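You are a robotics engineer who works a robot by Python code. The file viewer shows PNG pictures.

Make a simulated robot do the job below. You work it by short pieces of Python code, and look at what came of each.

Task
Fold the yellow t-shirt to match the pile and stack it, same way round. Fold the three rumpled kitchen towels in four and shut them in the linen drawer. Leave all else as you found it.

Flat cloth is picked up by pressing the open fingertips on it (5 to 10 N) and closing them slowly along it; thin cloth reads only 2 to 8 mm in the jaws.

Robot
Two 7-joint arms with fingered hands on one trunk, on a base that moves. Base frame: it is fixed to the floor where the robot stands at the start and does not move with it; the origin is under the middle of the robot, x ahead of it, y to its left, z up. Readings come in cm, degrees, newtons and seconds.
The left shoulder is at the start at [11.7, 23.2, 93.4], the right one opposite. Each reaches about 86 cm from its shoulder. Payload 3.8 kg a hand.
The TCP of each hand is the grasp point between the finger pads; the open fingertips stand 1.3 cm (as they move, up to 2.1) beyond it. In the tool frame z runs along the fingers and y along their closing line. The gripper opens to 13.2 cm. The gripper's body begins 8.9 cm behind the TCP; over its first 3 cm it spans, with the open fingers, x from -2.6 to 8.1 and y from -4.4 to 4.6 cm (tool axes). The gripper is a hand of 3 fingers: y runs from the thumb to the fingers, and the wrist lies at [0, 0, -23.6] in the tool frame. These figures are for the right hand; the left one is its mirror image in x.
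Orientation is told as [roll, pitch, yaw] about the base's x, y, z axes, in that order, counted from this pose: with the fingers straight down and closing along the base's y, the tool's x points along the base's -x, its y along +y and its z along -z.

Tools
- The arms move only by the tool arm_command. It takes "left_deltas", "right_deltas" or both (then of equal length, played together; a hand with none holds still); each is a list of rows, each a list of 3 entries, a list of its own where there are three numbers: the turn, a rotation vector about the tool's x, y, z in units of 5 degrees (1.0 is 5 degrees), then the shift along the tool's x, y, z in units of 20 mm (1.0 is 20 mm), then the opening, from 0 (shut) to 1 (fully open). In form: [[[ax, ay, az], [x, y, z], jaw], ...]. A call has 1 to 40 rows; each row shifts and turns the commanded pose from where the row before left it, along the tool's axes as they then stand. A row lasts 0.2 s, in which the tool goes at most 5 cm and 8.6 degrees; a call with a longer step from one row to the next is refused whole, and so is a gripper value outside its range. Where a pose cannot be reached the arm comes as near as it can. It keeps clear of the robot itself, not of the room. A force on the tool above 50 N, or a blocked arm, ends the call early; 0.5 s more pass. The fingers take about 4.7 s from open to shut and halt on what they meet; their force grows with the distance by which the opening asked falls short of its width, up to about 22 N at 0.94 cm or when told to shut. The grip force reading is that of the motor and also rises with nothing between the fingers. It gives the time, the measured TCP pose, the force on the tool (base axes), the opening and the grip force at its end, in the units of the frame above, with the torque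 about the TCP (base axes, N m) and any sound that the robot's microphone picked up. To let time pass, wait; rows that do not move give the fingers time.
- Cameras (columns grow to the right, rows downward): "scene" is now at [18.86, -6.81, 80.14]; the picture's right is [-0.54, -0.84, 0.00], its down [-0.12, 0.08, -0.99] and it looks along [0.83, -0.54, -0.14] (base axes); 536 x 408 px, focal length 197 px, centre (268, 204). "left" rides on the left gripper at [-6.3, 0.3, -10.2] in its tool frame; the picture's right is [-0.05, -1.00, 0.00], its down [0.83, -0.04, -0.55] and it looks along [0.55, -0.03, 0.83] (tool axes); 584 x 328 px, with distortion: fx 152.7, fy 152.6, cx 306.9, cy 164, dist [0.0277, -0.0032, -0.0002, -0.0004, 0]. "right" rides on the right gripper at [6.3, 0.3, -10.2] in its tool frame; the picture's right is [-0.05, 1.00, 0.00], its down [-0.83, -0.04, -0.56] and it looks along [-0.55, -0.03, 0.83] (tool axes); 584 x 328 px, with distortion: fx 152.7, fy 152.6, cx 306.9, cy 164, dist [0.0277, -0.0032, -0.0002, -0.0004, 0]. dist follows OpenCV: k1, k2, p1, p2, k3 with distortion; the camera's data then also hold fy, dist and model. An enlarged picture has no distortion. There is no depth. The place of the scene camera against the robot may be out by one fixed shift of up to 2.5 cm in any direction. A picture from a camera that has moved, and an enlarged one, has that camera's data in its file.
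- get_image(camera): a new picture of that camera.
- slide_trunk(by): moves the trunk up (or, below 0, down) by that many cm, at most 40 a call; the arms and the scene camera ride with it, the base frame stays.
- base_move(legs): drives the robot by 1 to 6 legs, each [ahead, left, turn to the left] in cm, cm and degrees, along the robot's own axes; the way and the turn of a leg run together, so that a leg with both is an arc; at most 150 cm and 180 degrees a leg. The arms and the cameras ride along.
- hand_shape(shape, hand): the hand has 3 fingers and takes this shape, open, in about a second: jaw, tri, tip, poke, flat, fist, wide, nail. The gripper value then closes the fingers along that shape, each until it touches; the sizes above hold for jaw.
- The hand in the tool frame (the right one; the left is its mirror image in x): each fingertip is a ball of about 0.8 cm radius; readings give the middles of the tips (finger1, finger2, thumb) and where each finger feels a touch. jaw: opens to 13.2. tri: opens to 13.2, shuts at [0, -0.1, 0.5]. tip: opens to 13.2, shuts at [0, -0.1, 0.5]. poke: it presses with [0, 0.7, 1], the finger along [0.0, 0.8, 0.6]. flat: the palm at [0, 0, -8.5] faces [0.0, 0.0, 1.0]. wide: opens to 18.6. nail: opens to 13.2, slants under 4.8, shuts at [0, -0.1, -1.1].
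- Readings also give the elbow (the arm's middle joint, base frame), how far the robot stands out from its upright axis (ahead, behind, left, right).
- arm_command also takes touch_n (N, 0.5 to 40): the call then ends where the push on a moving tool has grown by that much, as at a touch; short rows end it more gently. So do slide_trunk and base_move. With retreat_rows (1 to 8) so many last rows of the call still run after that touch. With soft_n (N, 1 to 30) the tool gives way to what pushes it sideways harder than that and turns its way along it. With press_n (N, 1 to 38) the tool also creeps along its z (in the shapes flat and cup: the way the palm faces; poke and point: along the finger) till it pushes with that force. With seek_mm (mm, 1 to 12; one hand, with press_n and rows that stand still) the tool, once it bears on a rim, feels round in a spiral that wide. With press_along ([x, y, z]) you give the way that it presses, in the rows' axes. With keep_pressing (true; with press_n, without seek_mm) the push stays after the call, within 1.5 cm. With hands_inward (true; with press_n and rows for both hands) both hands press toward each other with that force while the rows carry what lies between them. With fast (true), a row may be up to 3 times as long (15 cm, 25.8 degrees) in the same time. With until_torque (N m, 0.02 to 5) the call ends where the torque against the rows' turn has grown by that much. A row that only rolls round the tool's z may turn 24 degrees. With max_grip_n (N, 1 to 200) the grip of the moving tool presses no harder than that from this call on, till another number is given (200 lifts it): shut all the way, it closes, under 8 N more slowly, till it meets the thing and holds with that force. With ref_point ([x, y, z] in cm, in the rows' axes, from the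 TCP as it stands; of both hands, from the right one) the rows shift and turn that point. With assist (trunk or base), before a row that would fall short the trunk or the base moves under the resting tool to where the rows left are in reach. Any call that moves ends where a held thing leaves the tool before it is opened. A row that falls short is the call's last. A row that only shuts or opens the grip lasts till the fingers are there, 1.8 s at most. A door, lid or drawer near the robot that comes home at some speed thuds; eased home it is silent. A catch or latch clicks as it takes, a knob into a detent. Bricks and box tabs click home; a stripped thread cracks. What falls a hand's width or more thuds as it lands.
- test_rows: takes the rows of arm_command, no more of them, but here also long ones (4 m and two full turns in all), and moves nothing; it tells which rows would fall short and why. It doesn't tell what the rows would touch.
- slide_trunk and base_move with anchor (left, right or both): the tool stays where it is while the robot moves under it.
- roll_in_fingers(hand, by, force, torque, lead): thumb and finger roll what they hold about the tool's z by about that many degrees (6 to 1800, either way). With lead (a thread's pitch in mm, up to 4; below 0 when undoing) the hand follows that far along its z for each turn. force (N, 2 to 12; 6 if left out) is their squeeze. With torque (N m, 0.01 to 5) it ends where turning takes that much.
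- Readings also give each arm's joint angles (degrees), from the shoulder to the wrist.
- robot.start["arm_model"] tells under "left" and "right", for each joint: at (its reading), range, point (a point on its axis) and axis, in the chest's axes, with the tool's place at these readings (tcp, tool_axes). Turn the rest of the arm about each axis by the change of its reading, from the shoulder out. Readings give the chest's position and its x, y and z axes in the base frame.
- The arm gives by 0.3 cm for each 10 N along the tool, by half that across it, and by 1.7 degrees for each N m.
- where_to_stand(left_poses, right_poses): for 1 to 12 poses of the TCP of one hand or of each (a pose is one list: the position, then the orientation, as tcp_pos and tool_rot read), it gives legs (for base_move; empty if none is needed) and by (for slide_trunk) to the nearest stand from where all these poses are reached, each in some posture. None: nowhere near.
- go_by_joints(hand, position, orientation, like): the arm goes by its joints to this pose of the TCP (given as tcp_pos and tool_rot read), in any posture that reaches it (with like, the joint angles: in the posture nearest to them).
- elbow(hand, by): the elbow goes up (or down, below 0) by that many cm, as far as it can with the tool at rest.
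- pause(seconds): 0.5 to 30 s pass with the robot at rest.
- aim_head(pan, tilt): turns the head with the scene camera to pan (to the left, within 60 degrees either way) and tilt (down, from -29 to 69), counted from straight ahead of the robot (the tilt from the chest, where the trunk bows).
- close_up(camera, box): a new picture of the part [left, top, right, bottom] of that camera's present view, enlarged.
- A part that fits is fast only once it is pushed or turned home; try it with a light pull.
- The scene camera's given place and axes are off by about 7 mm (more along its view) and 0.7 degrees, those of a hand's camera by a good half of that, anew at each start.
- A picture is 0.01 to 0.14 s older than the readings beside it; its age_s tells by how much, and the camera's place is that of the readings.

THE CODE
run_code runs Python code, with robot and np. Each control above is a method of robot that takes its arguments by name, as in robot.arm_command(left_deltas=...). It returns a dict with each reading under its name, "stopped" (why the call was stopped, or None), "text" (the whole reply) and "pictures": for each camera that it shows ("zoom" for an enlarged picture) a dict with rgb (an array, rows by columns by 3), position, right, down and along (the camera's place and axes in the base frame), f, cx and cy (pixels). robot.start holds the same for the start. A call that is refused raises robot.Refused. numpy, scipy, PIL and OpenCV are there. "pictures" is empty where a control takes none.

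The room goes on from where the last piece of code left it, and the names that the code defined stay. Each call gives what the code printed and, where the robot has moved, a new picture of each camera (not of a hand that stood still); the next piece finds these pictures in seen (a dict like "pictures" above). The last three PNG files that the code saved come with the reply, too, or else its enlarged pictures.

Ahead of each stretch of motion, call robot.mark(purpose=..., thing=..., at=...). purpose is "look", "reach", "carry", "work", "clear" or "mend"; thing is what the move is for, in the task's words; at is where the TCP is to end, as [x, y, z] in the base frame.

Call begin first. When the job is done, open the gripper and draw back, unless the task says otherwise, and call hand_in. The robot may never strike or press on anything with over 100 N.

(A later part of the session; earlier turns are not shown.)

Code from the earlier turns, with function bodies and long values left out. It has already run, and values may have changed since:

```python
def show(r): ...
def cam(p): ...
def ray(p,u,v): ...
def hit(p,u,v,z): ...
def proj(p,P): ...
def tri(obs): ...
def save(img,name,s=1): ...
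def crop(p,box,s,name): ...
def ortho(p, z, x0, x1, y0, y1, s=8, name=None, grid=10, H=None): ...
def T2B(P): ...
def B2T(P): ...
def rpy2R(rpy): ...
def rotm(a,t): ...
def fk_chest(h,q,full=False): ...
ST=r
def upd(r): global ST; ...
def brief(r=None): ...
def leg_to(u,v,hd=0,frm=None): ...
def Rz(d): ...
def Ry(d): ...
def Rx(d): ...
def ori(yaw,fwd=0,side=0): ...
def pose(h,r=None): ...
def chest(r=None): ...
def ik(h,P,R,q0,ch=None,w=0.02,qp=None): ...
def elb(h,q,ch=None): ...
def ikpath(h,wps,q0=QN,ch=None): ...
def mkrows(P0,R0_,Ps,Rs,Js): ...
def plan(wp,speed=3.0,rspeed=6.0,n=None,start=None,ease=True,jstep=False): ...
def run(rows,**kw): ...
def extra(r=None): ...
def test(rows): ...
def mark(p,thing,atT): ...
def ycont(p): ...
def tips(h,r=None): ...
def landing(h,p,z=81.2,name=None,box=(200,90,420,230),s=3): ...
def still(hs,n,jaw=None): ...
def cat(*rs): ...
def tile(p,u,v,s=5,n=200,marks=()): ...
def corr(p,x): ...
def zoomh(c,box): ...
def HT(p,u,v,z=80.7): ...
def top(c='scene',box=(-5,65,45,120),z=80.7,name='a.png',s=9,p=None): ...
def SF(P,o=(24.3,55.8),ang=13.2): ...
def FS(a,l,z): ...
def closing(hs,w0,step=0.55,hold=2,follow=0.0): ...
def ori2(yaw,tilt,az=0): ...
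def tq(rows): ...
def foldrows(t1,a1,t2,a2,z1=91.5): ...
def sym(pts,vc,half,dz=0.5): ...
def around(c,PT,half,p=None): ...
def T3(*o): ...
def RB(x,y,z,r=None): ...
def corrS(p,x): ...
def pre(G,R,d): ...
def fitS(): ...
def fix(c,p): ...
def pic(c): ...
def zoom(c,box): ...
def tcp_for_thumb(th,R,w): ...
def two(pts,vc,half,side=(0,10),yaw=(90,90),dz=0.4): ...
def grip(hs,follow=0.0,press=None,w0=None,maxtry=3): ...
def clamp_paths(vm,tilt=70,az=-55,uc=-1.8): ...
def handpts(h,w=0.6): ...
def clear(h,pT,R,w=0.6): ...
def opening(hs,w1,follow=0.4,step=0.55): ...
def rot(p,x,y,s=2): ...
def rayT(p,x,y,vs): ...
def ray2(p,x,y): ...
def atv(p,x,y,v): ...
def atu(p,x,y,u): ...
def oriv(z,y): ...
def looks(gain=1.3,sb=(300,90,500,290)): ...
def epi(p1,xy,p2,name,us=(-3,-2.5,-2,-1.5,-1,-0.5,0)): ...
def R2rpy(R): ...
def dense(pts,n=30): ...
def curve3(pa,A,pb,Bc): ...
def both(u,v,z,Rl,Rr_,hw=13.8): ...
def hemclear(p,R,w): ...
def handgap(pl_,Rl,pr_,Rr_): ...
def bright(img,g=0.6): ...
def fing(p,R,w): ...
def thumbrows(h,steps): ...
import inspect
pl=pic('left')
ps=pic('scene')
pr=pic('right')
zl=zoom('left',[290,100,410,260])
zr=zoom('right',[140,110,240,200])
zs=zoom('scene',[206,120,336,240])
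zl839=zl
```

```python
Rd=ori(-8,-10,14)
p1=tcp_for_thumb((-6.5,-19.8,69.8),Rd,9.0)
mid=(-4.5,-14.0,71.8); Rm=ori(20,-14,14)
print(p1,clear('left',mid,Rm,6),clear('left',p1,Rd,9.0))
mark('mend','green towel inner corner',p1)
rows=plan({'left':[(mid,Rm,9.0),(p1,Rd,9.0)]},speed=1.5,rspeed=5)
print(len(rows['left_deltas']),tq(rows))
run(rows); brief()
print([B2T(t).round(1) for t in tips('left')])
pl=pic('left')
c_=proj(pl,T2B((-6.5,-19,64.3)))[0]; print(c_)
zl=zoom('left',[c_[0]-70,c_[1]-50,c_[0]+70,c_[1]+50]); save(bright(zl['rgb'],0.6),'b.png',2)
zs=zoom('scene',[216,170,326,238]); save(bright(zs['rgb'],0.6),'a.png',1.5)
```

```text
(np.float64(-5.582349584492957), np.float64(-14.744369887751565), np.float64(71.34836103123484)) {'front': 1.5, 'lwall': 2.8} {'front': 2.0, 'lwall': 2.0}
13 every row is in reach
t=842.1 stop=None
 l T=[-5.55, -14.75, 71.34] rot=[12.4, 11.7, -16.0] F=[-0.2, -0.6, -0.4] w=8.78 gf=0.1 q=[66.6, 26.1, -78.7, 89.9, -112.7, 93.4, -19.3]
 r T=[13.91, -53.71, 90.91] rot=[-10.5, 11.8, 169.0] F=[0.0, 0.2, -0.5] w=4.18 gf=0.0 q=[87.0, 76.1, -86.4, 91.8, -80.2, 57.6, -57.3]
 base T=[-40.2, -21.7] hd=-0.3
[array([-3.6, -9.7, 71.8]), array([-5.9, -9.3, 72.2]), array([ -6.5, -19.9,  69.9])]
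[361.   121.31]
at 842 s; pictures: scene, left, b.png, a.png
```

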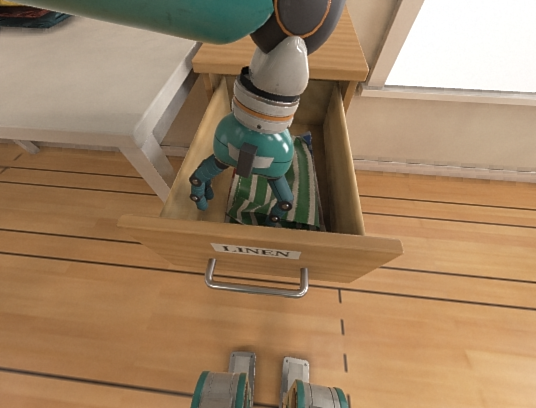

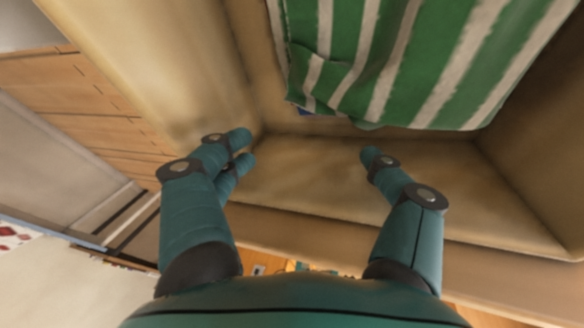

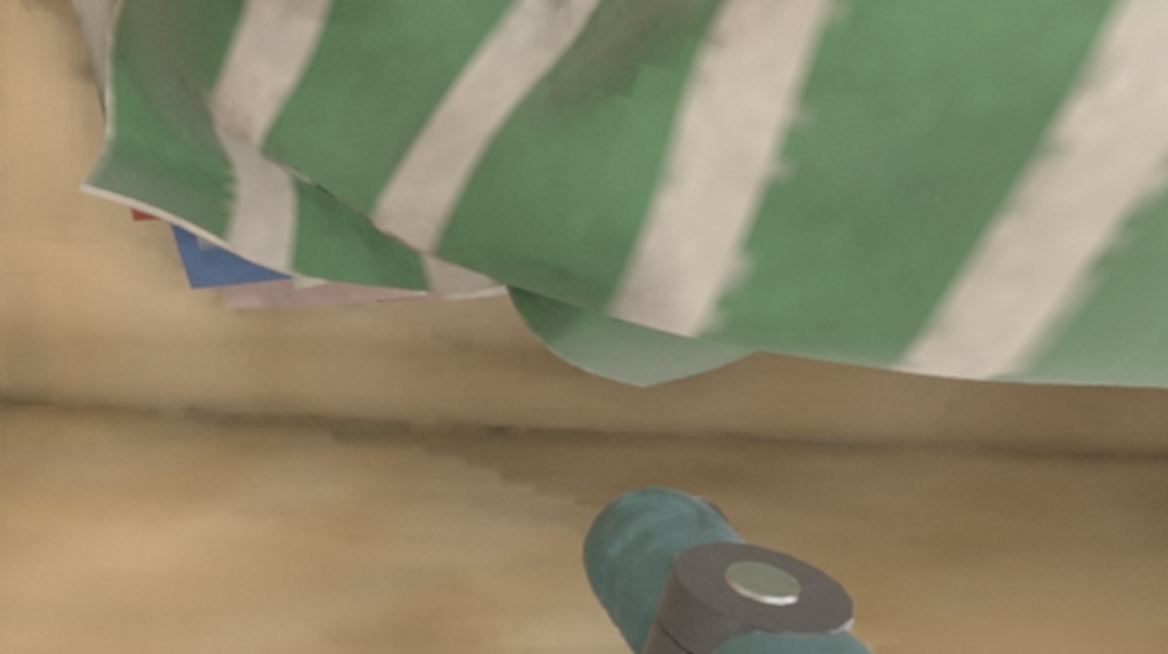

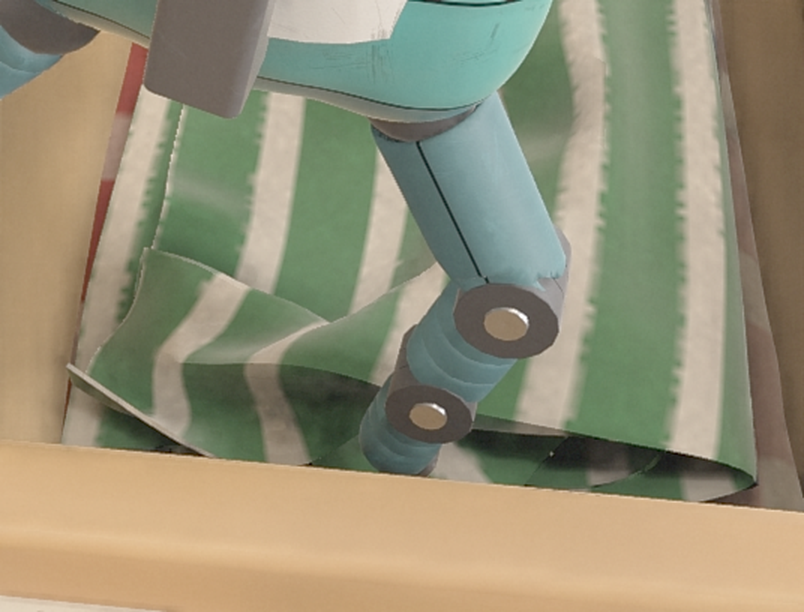

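```python
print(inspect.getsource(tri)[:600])
for a,b in [((642,385),(527,375)),((642,385),(520,345)),((552,348),(520,345)),((755,352),(573,405)),((192,288),(420,133)),((82,187),(448,92)),((135,220),(432,76))]:
    print(a,b,T3((zl,a[0]/2,a[1]/2),(zl839,b[0]/2,b[1]/2)))
for px in [(642,385),(552,348),(510,290),(755,352),(232,308),(400,298),(640,430)]:
    print(px,[HT(zl,px[0]/2,px[1]/2,z).round(1).tolist() for z in (62.8,64.3,66,68)])
print(B2T(zl['position']).round(1))
```

```text
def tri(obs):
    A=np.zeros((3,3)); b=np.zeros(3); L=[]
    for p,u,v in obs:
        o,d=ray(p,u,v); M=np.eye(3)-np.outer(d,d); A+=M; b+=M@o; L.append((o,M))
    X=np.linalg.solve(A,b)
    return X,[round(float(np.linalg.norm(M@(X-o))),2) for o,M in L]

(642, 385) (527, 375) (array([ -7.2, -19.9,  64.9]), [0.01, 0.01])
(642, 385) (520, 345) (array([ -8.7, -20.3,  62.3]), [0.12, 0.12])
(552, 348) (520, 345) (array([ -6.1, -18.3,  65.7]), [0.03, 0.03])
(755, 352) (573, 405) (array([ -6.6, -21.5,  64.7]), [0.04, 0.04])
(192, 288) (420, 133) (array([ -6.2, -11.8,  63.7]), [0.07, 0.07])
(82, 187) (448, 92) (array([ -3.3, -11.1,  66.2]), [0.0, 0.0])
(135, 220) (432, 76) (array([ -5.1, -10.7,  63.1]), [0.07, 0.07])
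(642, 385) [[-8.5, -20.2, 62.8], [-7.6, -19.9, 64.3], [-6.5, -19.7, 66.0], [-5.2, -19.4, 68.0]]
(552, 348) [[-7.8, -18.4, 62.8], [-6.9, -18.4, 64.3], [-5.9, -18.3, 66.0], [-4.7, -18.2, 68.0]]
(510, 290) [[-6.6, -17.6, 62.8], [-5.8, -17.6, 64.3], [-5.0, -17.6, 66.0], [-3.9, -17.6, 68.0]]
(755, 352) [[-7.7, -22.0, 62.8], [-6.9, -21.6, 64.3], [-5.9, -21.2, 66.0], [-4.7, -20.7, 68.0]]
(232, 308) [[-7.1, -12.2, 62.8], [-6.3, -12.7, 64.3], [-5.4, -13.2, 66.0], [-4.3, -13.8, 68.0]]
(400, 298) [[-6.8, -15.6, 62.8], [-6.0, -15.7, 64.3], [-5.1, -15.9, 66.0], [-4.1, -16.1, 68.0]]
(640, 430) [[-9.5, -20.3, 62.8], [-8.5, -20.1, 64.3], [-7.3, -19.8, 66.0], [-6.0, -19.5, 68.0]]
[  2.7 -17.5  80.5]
at 842 s; pictures: none, as the robot has not moved
```

```python
mark('mend','green towel inner corner',tcp_for_thumb((-5.7,-19.8,64.4),Rd,9.0))
rows=plan({'left':[(tcp_for_thumb((-6.4,-19.8,67.0),Rd,9.0),Rd,9.0),(tcp_for_thumb((-5.8,-19.8,65.6),Rd,9.0),Rd,9.0)]},speed=0.8)
run(rows)
rows=plan({'left':[(tcp_for_thumb((-5.7,-19.8,63.7),Rd,9.0),Rd,9.0)]},speed=0.25,ease=False)
run(rows,touch_n=1.8); brief()
print([B2T(t).round(1) for t in tips('left')]); print([l for l in ST['text'].split('\n') if 'touch' in l])
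pl=pic('left')
c_=proj(pl,T2B((-5.5,-18,64.3)))[0]; print(c_)
zl=zoom('left',[c_[0]-80,c_[1]-50,c_[0]+80,c_[1]+50]); save(bright(zl['rgb'],0.6),'b.png',2)
zs=zoom('scene',[216,170,326,238]); save(bright(zs['rgb'],0.6),'a.png',1.5)
```

```text
STOPPED stopped in row 8 (left hand): the force on the tool changed by as much as was asked; the commanded pose now lies on the row's line, as far along as the tool got
t=846.5 stop=stopped in row 8 (left hand): the force on the tool changed by as much as was asked; the commanded pose now lies on the row's line, as far along as the tool got
 l T=[-4.84, -14.75, 65.31] rot=[12.3, 11.8, -16.0] F=[-0.9, -0.1, 1.0] w=8.86 gf=0.1 q=[63.6, 21.6, -81.8, 78.2, -115.9, 86.6, -24.9]
 r T=[13.9, -53.71, 90.89] rot=[-10.5, 11.7, 169.0] F=[-0.2, 0.5, -0.5] w=4.18 gf=0.0 q=[87.0, 76.1, -86.4, 91.7, -80.2, 57.6, -57.3]
 base T=[-40.2, -21.7] hd=-0.3
[array([-2.9, -9.7, 65.8]), array([-5.2, -9.3, 66.1]), array([ -5.8, -19.9,  63.8])]
[]
[349.54 154.08]
at 846 s; pictures: scene, left, b.png, a.png
```

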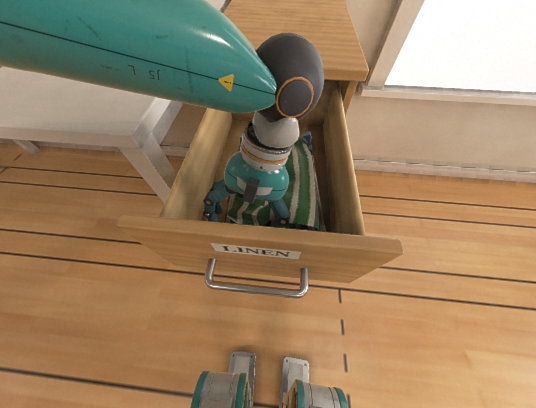

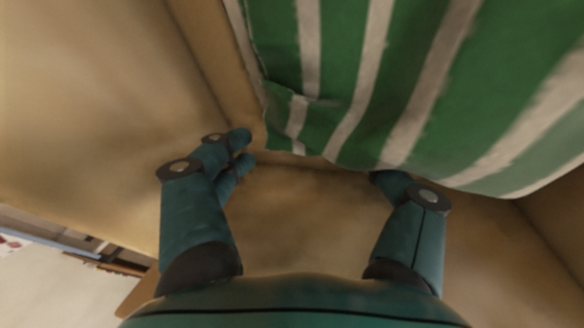

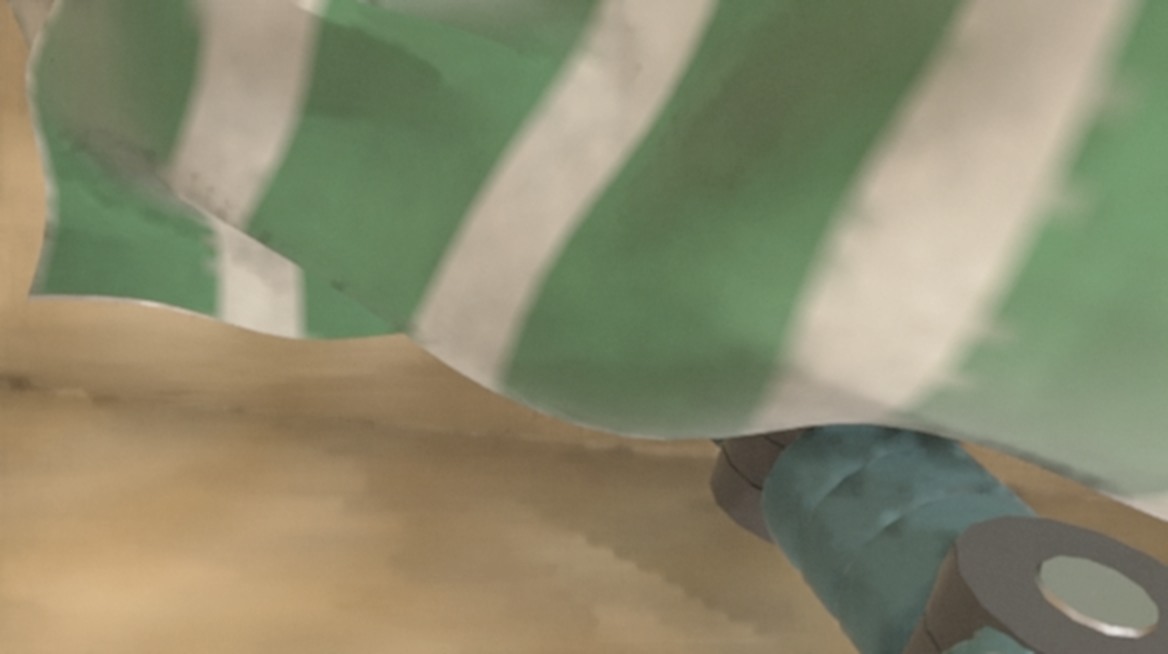

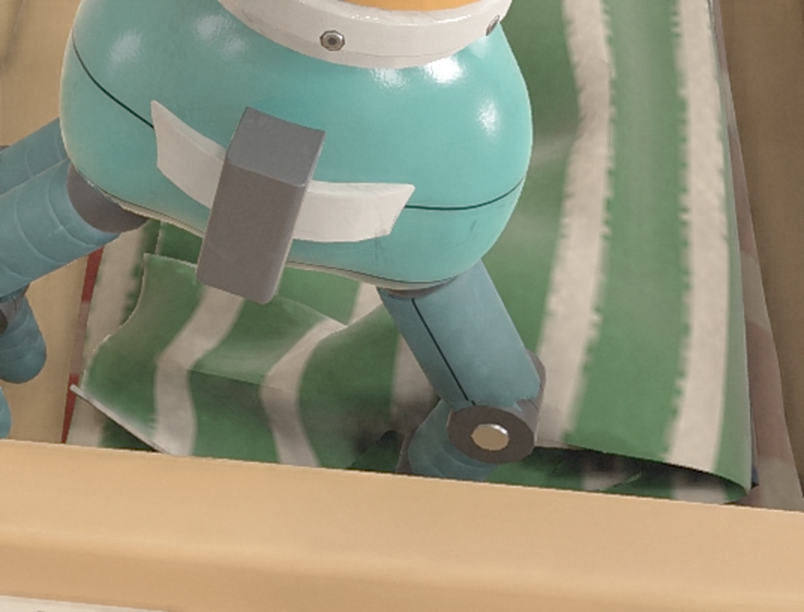

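```python
th0=B2T(tips('left')[2]); p_,R_=pose('left')
th0=B2T(p_+R_@np.array([0,-(9.0/2+0.85),0.42])); print(th0)
th1=np.array([-6.4,-13.3,th0[2]-0.25])
N=14
steps=[(th0+(th1-th0)*k/N,R_,9.0-6.6*k/N) for k in range(1,N+1)]
steps.append(steps[-1])
mark('mend','green towel inner corner',tcp_for_thumb(th1,R_,2.4))
rows=thumbrows('left',steps)
run(rows,press_n=3); brief()
print([B2T(t).round(1) for t in tips('left')])
pl=pic('left')
c_=proj(pl,T2B((-5.5,-16,64.3)))[0]; print(c_)
zl=zoom('left',[c_[0]-80,c_[1]-50,c_[0]+80,c_[1]+50]); save(bright(zl['rgb'],0.6),'b.png',2)
zs=zoom('scene',[216,170,326,238]); save(bright(zs['rgb'],0.5),'a.png',1.5)
```

```text
[ -5.77 -19.82  63.79]
t=850.0 stop=None
 l T=[-5.9, -11.5, 64.41] rot=[12.4, 11.8, -15.9] F=[-0.3, -0.5, -0.4] w=2.23 gf=0.0 q=[61.5, 26.5, -82.9, 83.0, -117.1, 85.1, -24.5]
 r T=[13.91, -53.71, 90.91] rot=[-10.5, 11.8, 169.0] F=[-0.2, 0.4, -0.5] w=4.18 gf=0.0 q=[87.0, 76.1, -86.4, 91.8, -80.2, 57.6, -57.3]
 base T=[-40.2, -21.7] hd=-0.3
[array([ -4.6, -10. ,  64.1]), array([-6.9, -9.7, 64.6]), array([ -6.3, -13.1,  63.8])]
[368.27 153.24]
at 850 s; pictures: scene, left, b.png, a.png
```

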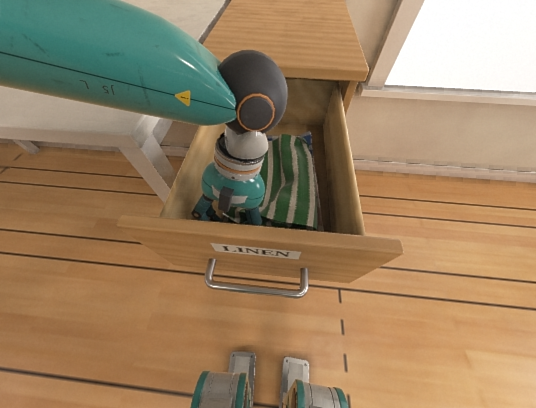

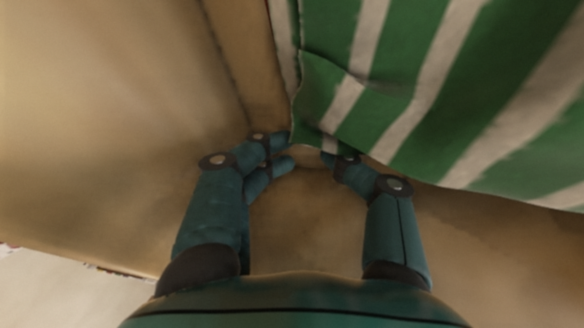

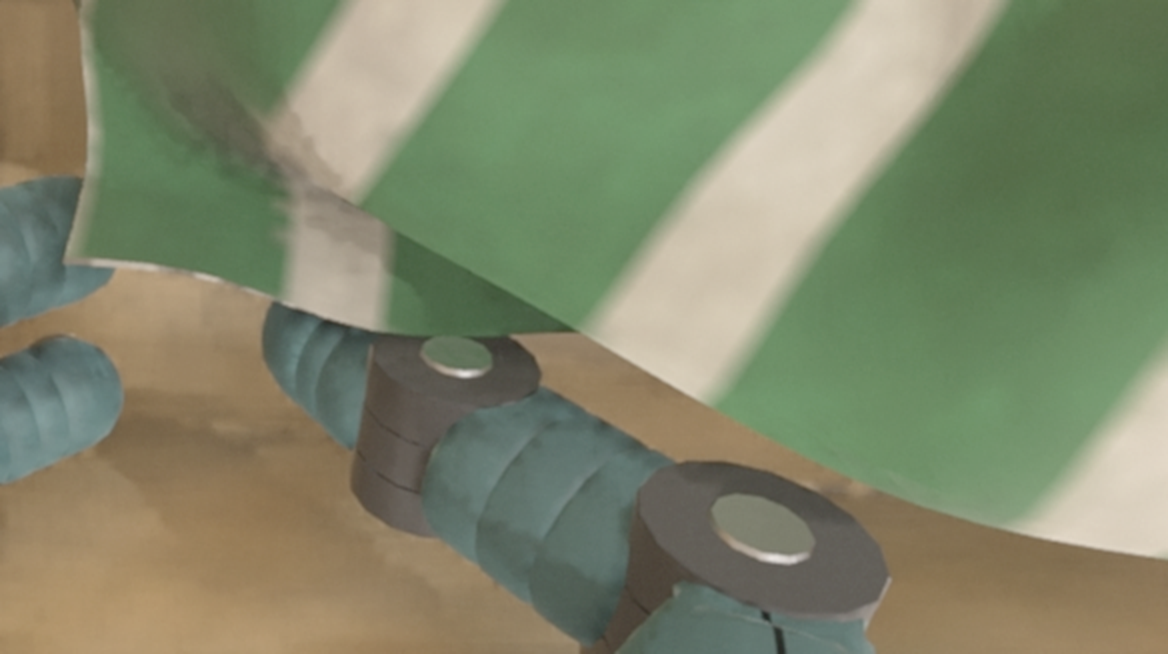

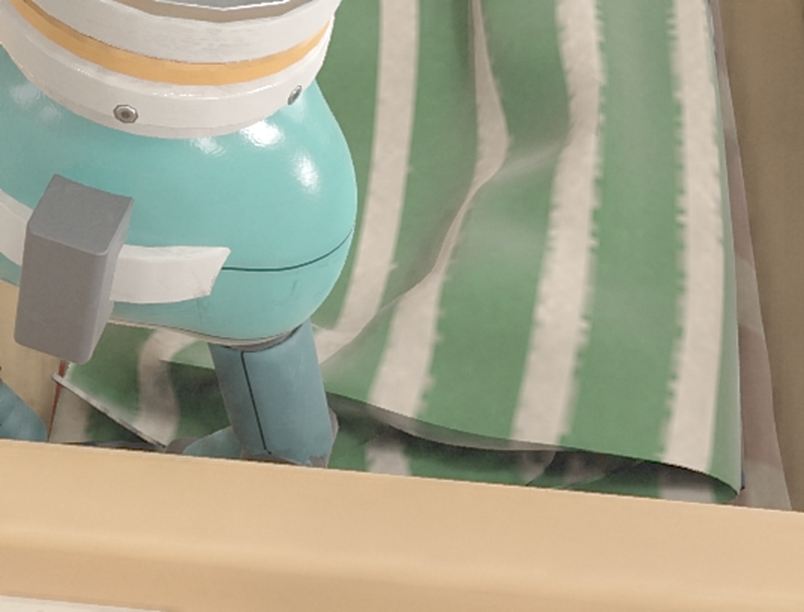

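```python
zs=zoom('scene',[250,200,320,240]); save(bright(zs['rgb'],0.4),'a.png',2)
zs2=zoom('scene',[205,200,265,240]); save(bright(zs2['rgb'],0.4),'b.png',2)
p_,R_=pose('left'); pT=B2T(p_)
for d,Rx in [((-0.5,0,1.5),ori(-12,-10,14)),((-0.7,-0.3,4),ori(-15,-8,12)),((-0.3,-0.5,8),ori(-10,-8,10))]:
    print(clear('left',pT+np.array(d),Rx,2.4),B2T(T2B(pT+np.array(d))+Rx@np.array([0,-2.05,0.42])).round(1),fing(pT+np.array(d),Rx,2.4))
```

```text
{'front': 1.4, 'lwall': 1.8, 'floor': 1.5} [ -6.9 -13.4  65.1] [array([-4.9, -9.7, 65.6]), array([-7.2, -9.2, 66.2])]
{'front': 1.0, 'lwall': 1.9} [ -7.2 -13.7  67.7] [array([ -5. , -10. ,  68.1]), array([-7.2, -9.5, 68.5])]
{'front': 1.5, 'lwall': 2.3} [ -6.6 -13.9  71.7] [array([ -4.7, -10.1,  72.1]), array([-7.1, -9.7, 72.5])]
at 850 s; pictures: a.png, b.png
```

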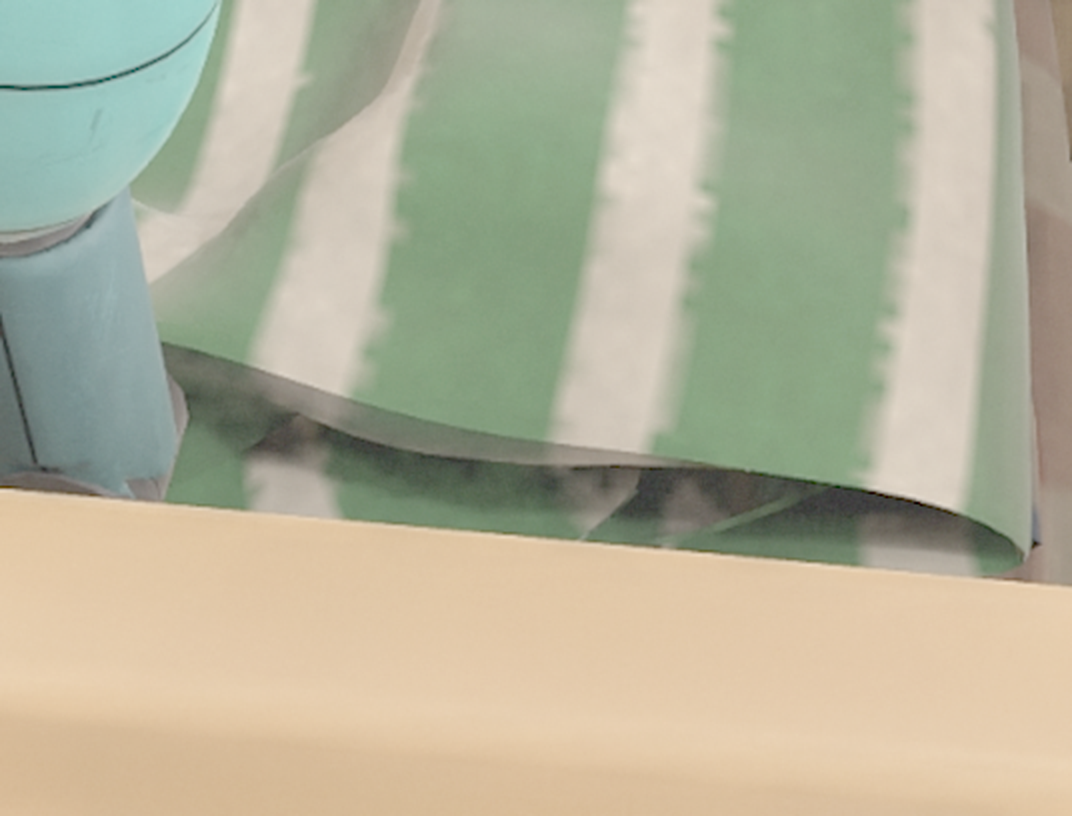

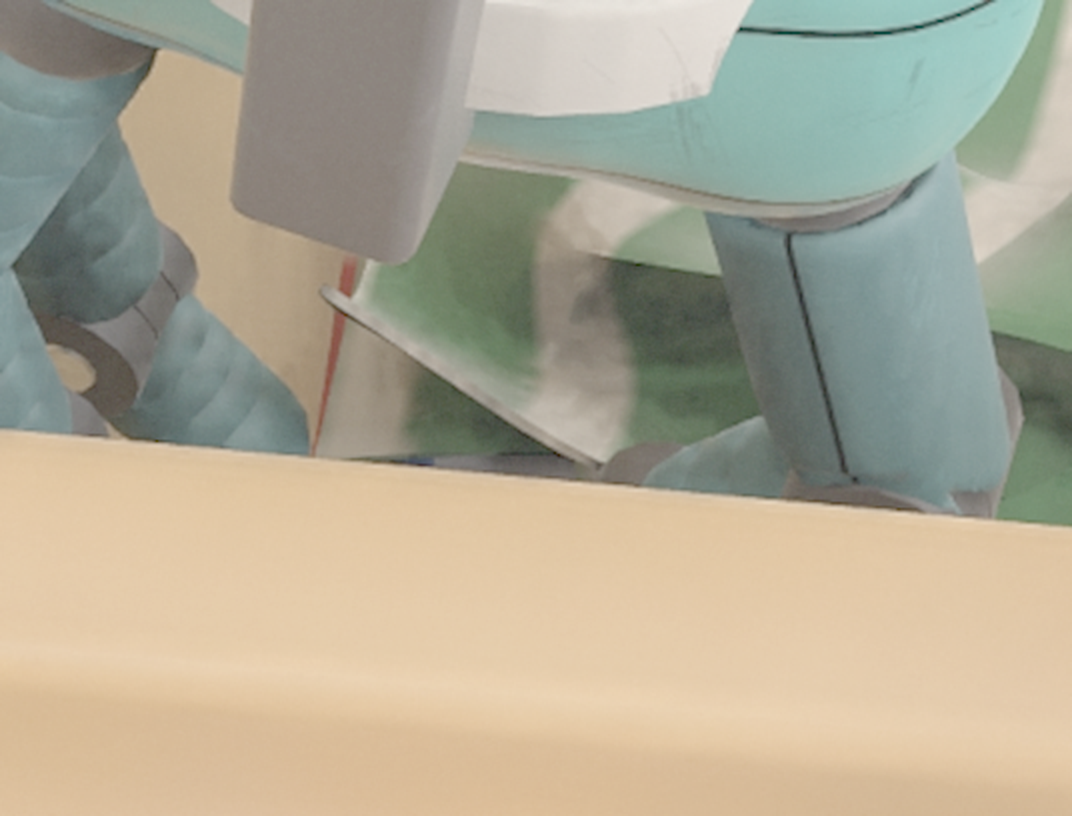

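```python
mark('clear','green towel inner corner',pT+np.array((-0.3,-1.0,7.5)))
wp=[(pT+np.array((-0.5,0.1,1.2)),ori(-12,-10,14),3.0),(pT+np.array((-0.6,-0.2,4)),ori(-14,-8,12),3.0),(pT+np.array((-0.3,-1.0,7.5)),ori(-10,-6,8),3.0)]
rows=plan({'left':wp},speed=1.0); print(tq(rows))
run(rows); brief()
pl=pic('left')
c_=proj(pl,T2B((-5,-17,64.3)))[0]; print(c_)
zl=zoom('left',[c_[0]-80,c_[1]-50,c_[0]+80,c_[1]+40]); save(bright(zl['rgb'],0.6),'b.png',2)
zs=zoom('scene',[216,180,326,238]); save(bright(zs['rgb'],0.5),'a.png',2)
```

```text
every row is in reach
t=852.7 stop=None
 l T=[-6.27, -12.49, 71.88] rot=[6.8, 7.3, -19.0] F=[-0.3, -0.2, -0.5] w=3.02 gf=0.0 q=[64.6, 35.0, -78.9, 101.7, -115.8, 87.5, -18.9]
 r T=[13.92, -53.72, 90.9] rot=[-10.5, 11.7, 169.0] F=[-0.1, 0.1, -0.5] w=4.18 gf=0.0 q=[87.0, 76.1, -86.4, 91.8, -80.2, 57.6, -57.3]
 base T=[-40.2, -21.7] hd=-0.3
[357.43 100.43]
at 853 s; pictures: scene, left, b.png, a.png
```

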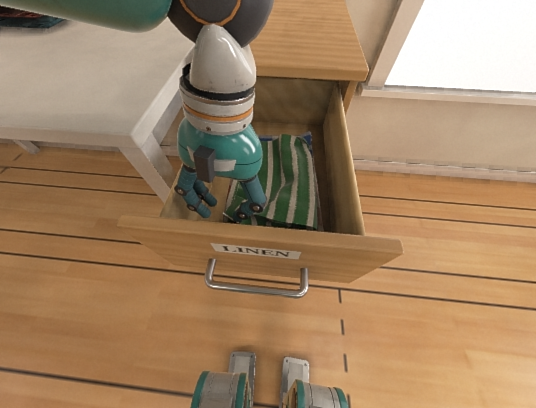

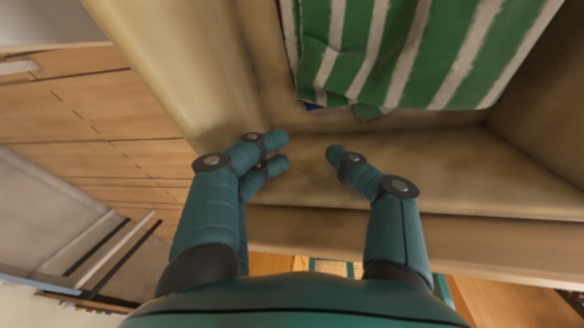

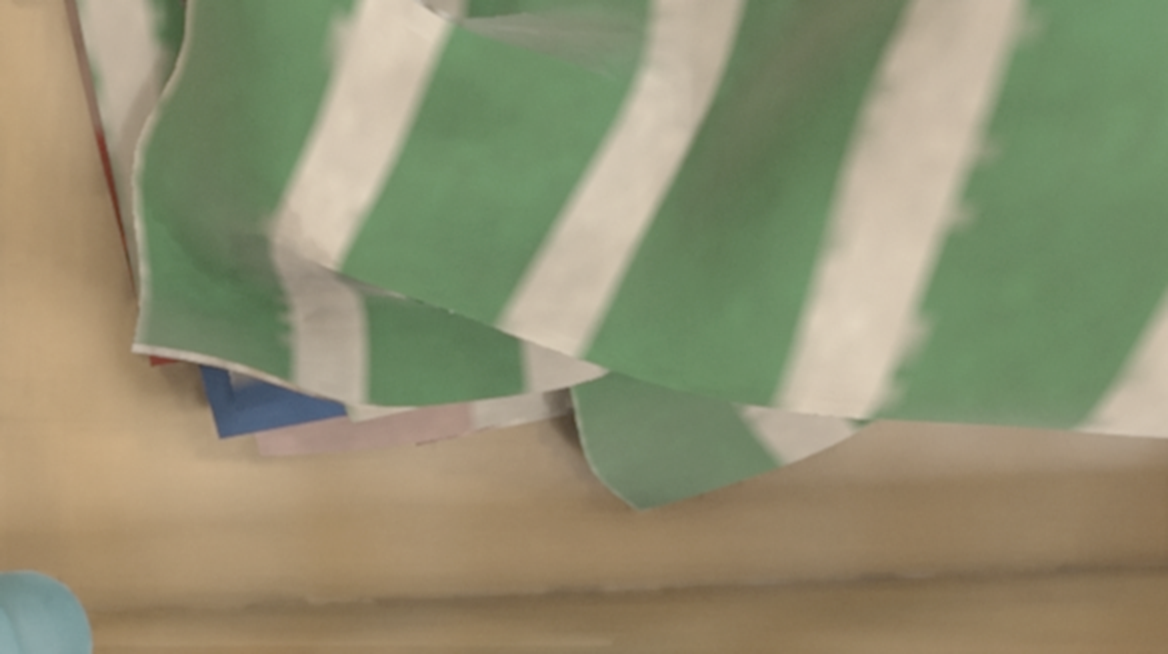

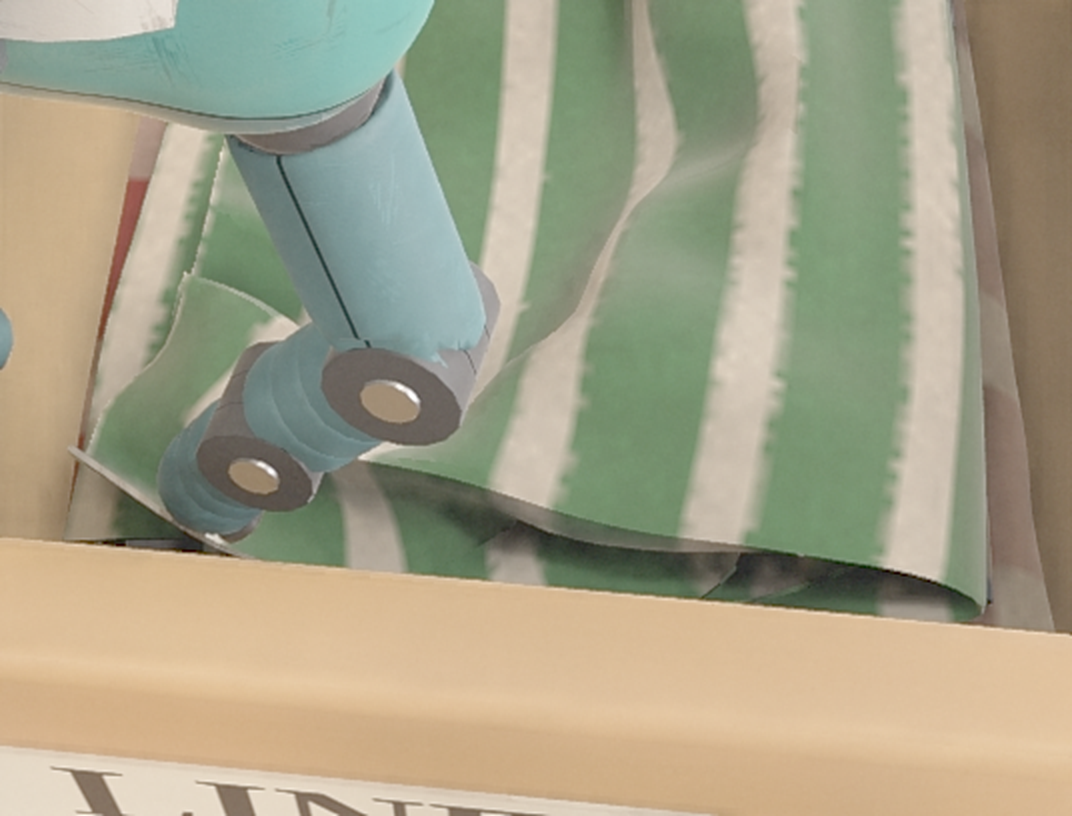

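```python
zl853=zl
for px in [(640,508),(592,465),(572,388),(785,463),(872,422),(260,455),(500,425),(135,348),(380,407)]:
    print(px,[HT(zl,px[0]/2,px[1]/2,z).round(1).tolist() for z in (63.0,64.3,65.5)])
print(B2T(zl['position']).round(1))
for yaw,fwd,side,w in [(-3,-10,24,4.5),(0,-10,24,4.5),(-5,-10,26,4.2)]:
    R_=ori(yaw,fwd,side); s=''
    for th in [(-6.2,-18.0,63.8),(-6.5,-13.0,63.7)]:
        p_=tcp_for_thumb(th,R_,w)
        s+='\n   %s %s'%(clear('left',p_,R_,w),[x.tolist() for x in fing(p_,R_,w)])
    print(yaw,fwd,side,tq(plan({'left':[(tcp_for_thumb((-6.4,-18,69),R_,w),R_,w),(tcp_for_thumb((-6.2,-18,63.7),R_,w),R_,w),(tcp_for_thumb((-6.5,-13,63.7),R_,w),R_,w)]})),s)
```

```text
(640, 508) [[-8.0, -18.2, 63.0], [-7.3, -17.9, 64.3], [-6.8, -17.7, 65.5]]
(592, 465) [[-7.2, -17.3, 63.0], [-6.6, -17.1, 64.3], [-6.0, -17.0, 65.5]]
(572, 388) [[-5.8, -16.9, 63.0], [-5.4, -16.7, 64.3], [-4.9, -16.6, 65.5]]
(785, 463) [[-7.3, -20.4, 63.0], [-6.7, -20.0, 64.3], [-6.2, -19.6, 65.5]]
(872, 422) [[-6.7, -21.6, 63.0], [-6.2, -21.1, 64.3], [-5.7, -20.6, 65.5]]
(260, 455) [[-6.6, -11.8, 63.0], [-6.1, -11.9, 64.3], [-5.6, -12.1, 65.5]]
(500, 425) [[-6.4, -15.8, 63.0], [-5.8, -15.7, 64.3], [-5.4, -15.6, 65.5]]
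(135, 348) [[-4.7, -9.9, 63.0], [-4.3, -10.2, 64.3], [-3.9, -10.5, 65.5]]
(380, 407) [[-5.9, -13.8, 63.0], [-5.4, -13.9, 64.3], [-5.0, -13.9, 65.5]]
[  1.3 -14.5  81.8]
-3 -10 24 every row is in reach 
   {'front': 1.7, 'floor': 0.2} [[-4.5, -12.3, 66.0], [-6.8, -12.3, 66.5]]
   {'front': 1.4, 'lwall': 0.3, 'floor': 0.1} [[-4.8, -7.3, 65.9], [-7.1, -7.3, 66.4]]
0 -10 24 every row is in reach 
   {'front': 1.4, 'floor': 0.2} [[-4.8, -12.3, 66.1], [-7.2, -12.4, 66.5]]
   {'front': 1.1, 'lwall': 0.3, 'floor': 0.1} [[-5.1, -7.3, 66.0], [-7.5, -7.4, 66.4]]
-5 -10 26 every row is in reach 
   {'front': 1.9, 'floor': 0.2} [[-4.3, -12.7, 66.0], [-6.6, -12.6, 66.5]]
   {'front': 1.6, 'lwall': 0.7, 'floor': 0.1} [[-4.6, -7.7, 65.9], [-6.9, -7.6, 66.4]]
at 853 s; pictures: scene
```

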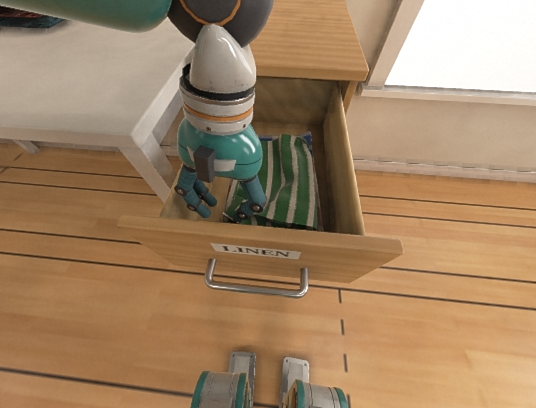

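```python
Rd=ori(-3,-10,26); w=4.0
mark('mend','green towel inner corner',tcp_for_thumb((-6.0,-18.4,63.9),Rd,w))
wp=[(tcp_for_thumb((-6.6,-18.0,69.3),Rd,w),ori(-5,-9,22),w),(tcp_for_thumb((-6.5,-18.4,66.6),Rd,w),Rd,w),(tcp_for_thumb((-6.05,-18.4,65.0),Rd,w),Rd,w)]
for x in wp: print(clear('left',*x))
rows=plan({'left':wp},speed=1.1,rspeed=4); print(tq(rows))
run(rows)
rows=plan({'left':[(tcp_for_thumb((-6.0,-18.4,63.3),Rd,w),Rd,w)]},speed=0.25,ease=False)
run(rows,touch_n=2.5); brief()
print([B2T(t).round(1) for t in tips('left')])
pl=pic('left')
c_=proj(pl,T2B((-5.5,-17,64.3)))[0]; print(c_)
zl=zoom('left',[c_[0]-80,c_[1]-50,c_[0]+80,c_[1]+50]); save(bright(zl['rgb'],0.6),'b.png',2)
zs=zoom('scene',[216,180,326,238]); save(bright(zs['rgb'],0.5),'a.png',2)
```

```text
{'front': 1.3}
{'front': 1.4}
{'front': 1.8, 'floor': 1.4}
every row is in reach
STOPPED stopped in row 7 (left hand): the force on the tool changed by as much as was asked; the commanded pose now lies on the row's line, as far along as the tool got
t=856.9 stop=stopped in row 7 (left hand): the force on the tool changed by as much as was asked; the commanded pose now lies on the row's line, as far along as the tool got
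 l T=[-5.68, -16.09, 65.35] rot=[25.7, 11.0, -9.8] F=[-0.8, -0.3, 0.5] w=4.03 gf=0.1 q=[67.0, 10.6, -86.9, 66.8, -115.3, 94.6, -17.3]
 r T=[13.9, -53.7, 90.89] rot=[-10.5, 11.7, 169.0] F=[-0.1, 0.2, -0.5] w=4.18 gf=0.0 q=[87.0, 76.1, -86.4, 91.8, -80.2, 57.6, -57.3]
 base T=[-40.2, -21.7] hd=-0.3
[array([ -4.3, -13.4,  65.9]), array([ -6.7, -13.4,  66.4]), array([ -6. , -18.6,  63.7])]
[324.41 147.4 ]
at 857 s; pictures: scene, left, b.png, a.png
```

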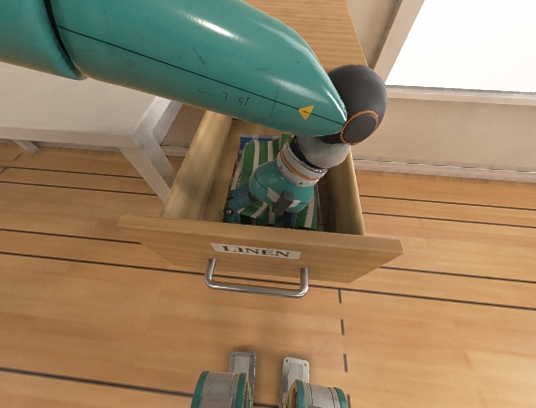

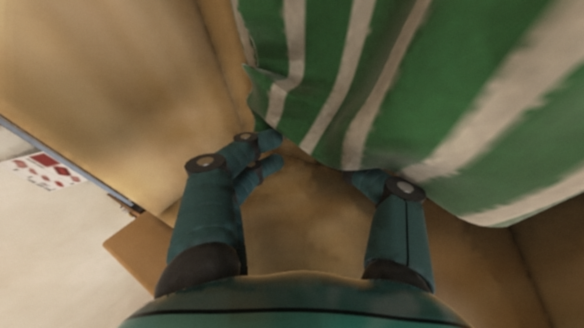

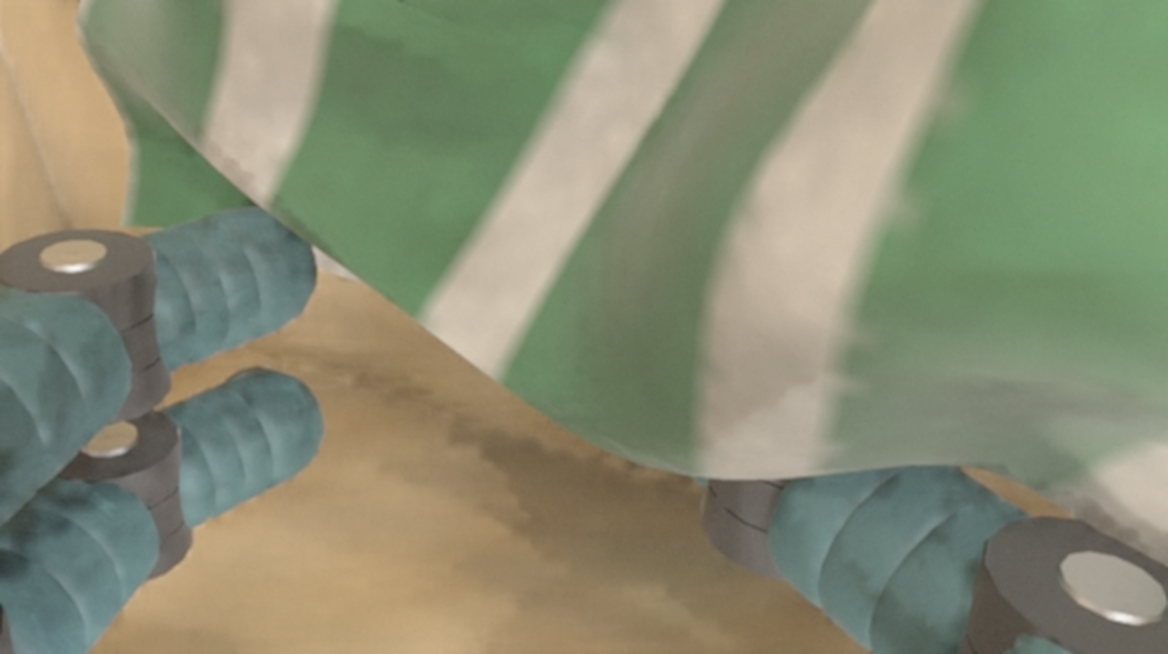

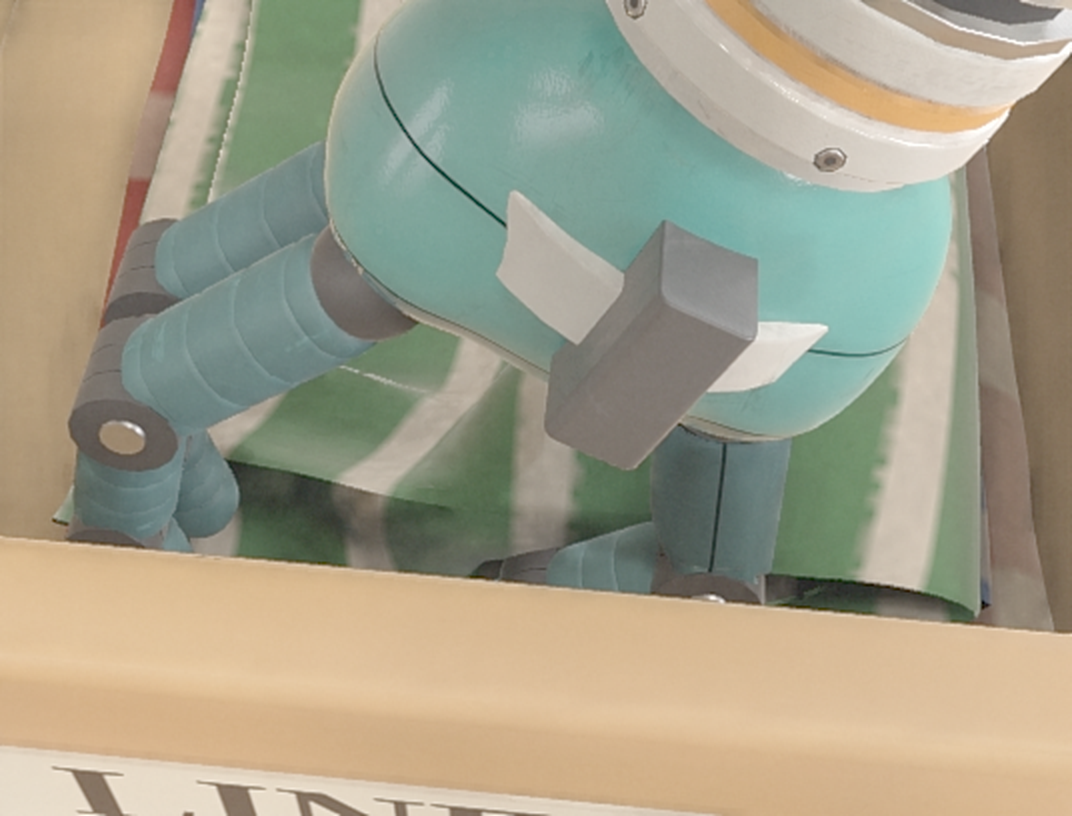

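```python
p_,R_=pose('left'); pT=B2T(p_)
tgt=pT+np.array([-0.3,5.0,0])
print(clear('left',tgt,R_,4.0))
mark('mend','green towel inner corner',tgt)
pa=(R_.T@np.array([0,0,-1.])).round(3).tolist()
rows=plan({'left':[(tgt,R_,4.0)]},speed=0.4,ease=True)
rows['left_deltas']=still(['left'],3)['left_deltas']+rows['left_deltas']
run(rows,press_n=4,press_along=pa); brief()
print([B2T(t).round(1) for t in tips('left')])
pl=pic('left')
c_=proj(pl,T2B((-5.5,-14,64.3)))[0]; print(c_)
zl=zoom('left',[c_[0]-80,c_[1]-50,c_[0]+80,c_[1]+50]); save(bright(zl['rgb'],0.6),'b.png',2)
zs=zoom('scene',[216,180,326,238]); save(bright(zs['rgb'],0.5),'a.png',2)
```

```text
{'front': 1.6, 'lwall': 1.4, 'floor': 0.2}
t=860.9 stop=None
 l T=[-5.98, -11.22, 64.83] rot=[25.4, 11.0, -10.0] F=[-0.7, -2.4, 5.2] w=3.96 gf=0.1 q=[65.3, 19.0, -88.2, 75.4, -116.2, 92.9, -16.6]
 r T=[13.89, -53.73, 90.9] rot=[-10.5, 11.8, 169.0] F=[-0.2, 0.3, -0.6] w=4.18 gf=0.1 q=[87.0, 76.1, -86.4, 91.7, -80.2, 57.6, -57.3]
 base T=[-40.2, -21.7] hd=-0.3
[array([-4.6, -8.6, 65.3]), array([-7. , -8.5, 65.9]), array([ -6.3, -13.6,  63.3])]
[345.24 153.79]
at 861 s; pictures: scene, left, b.png, a.png
```

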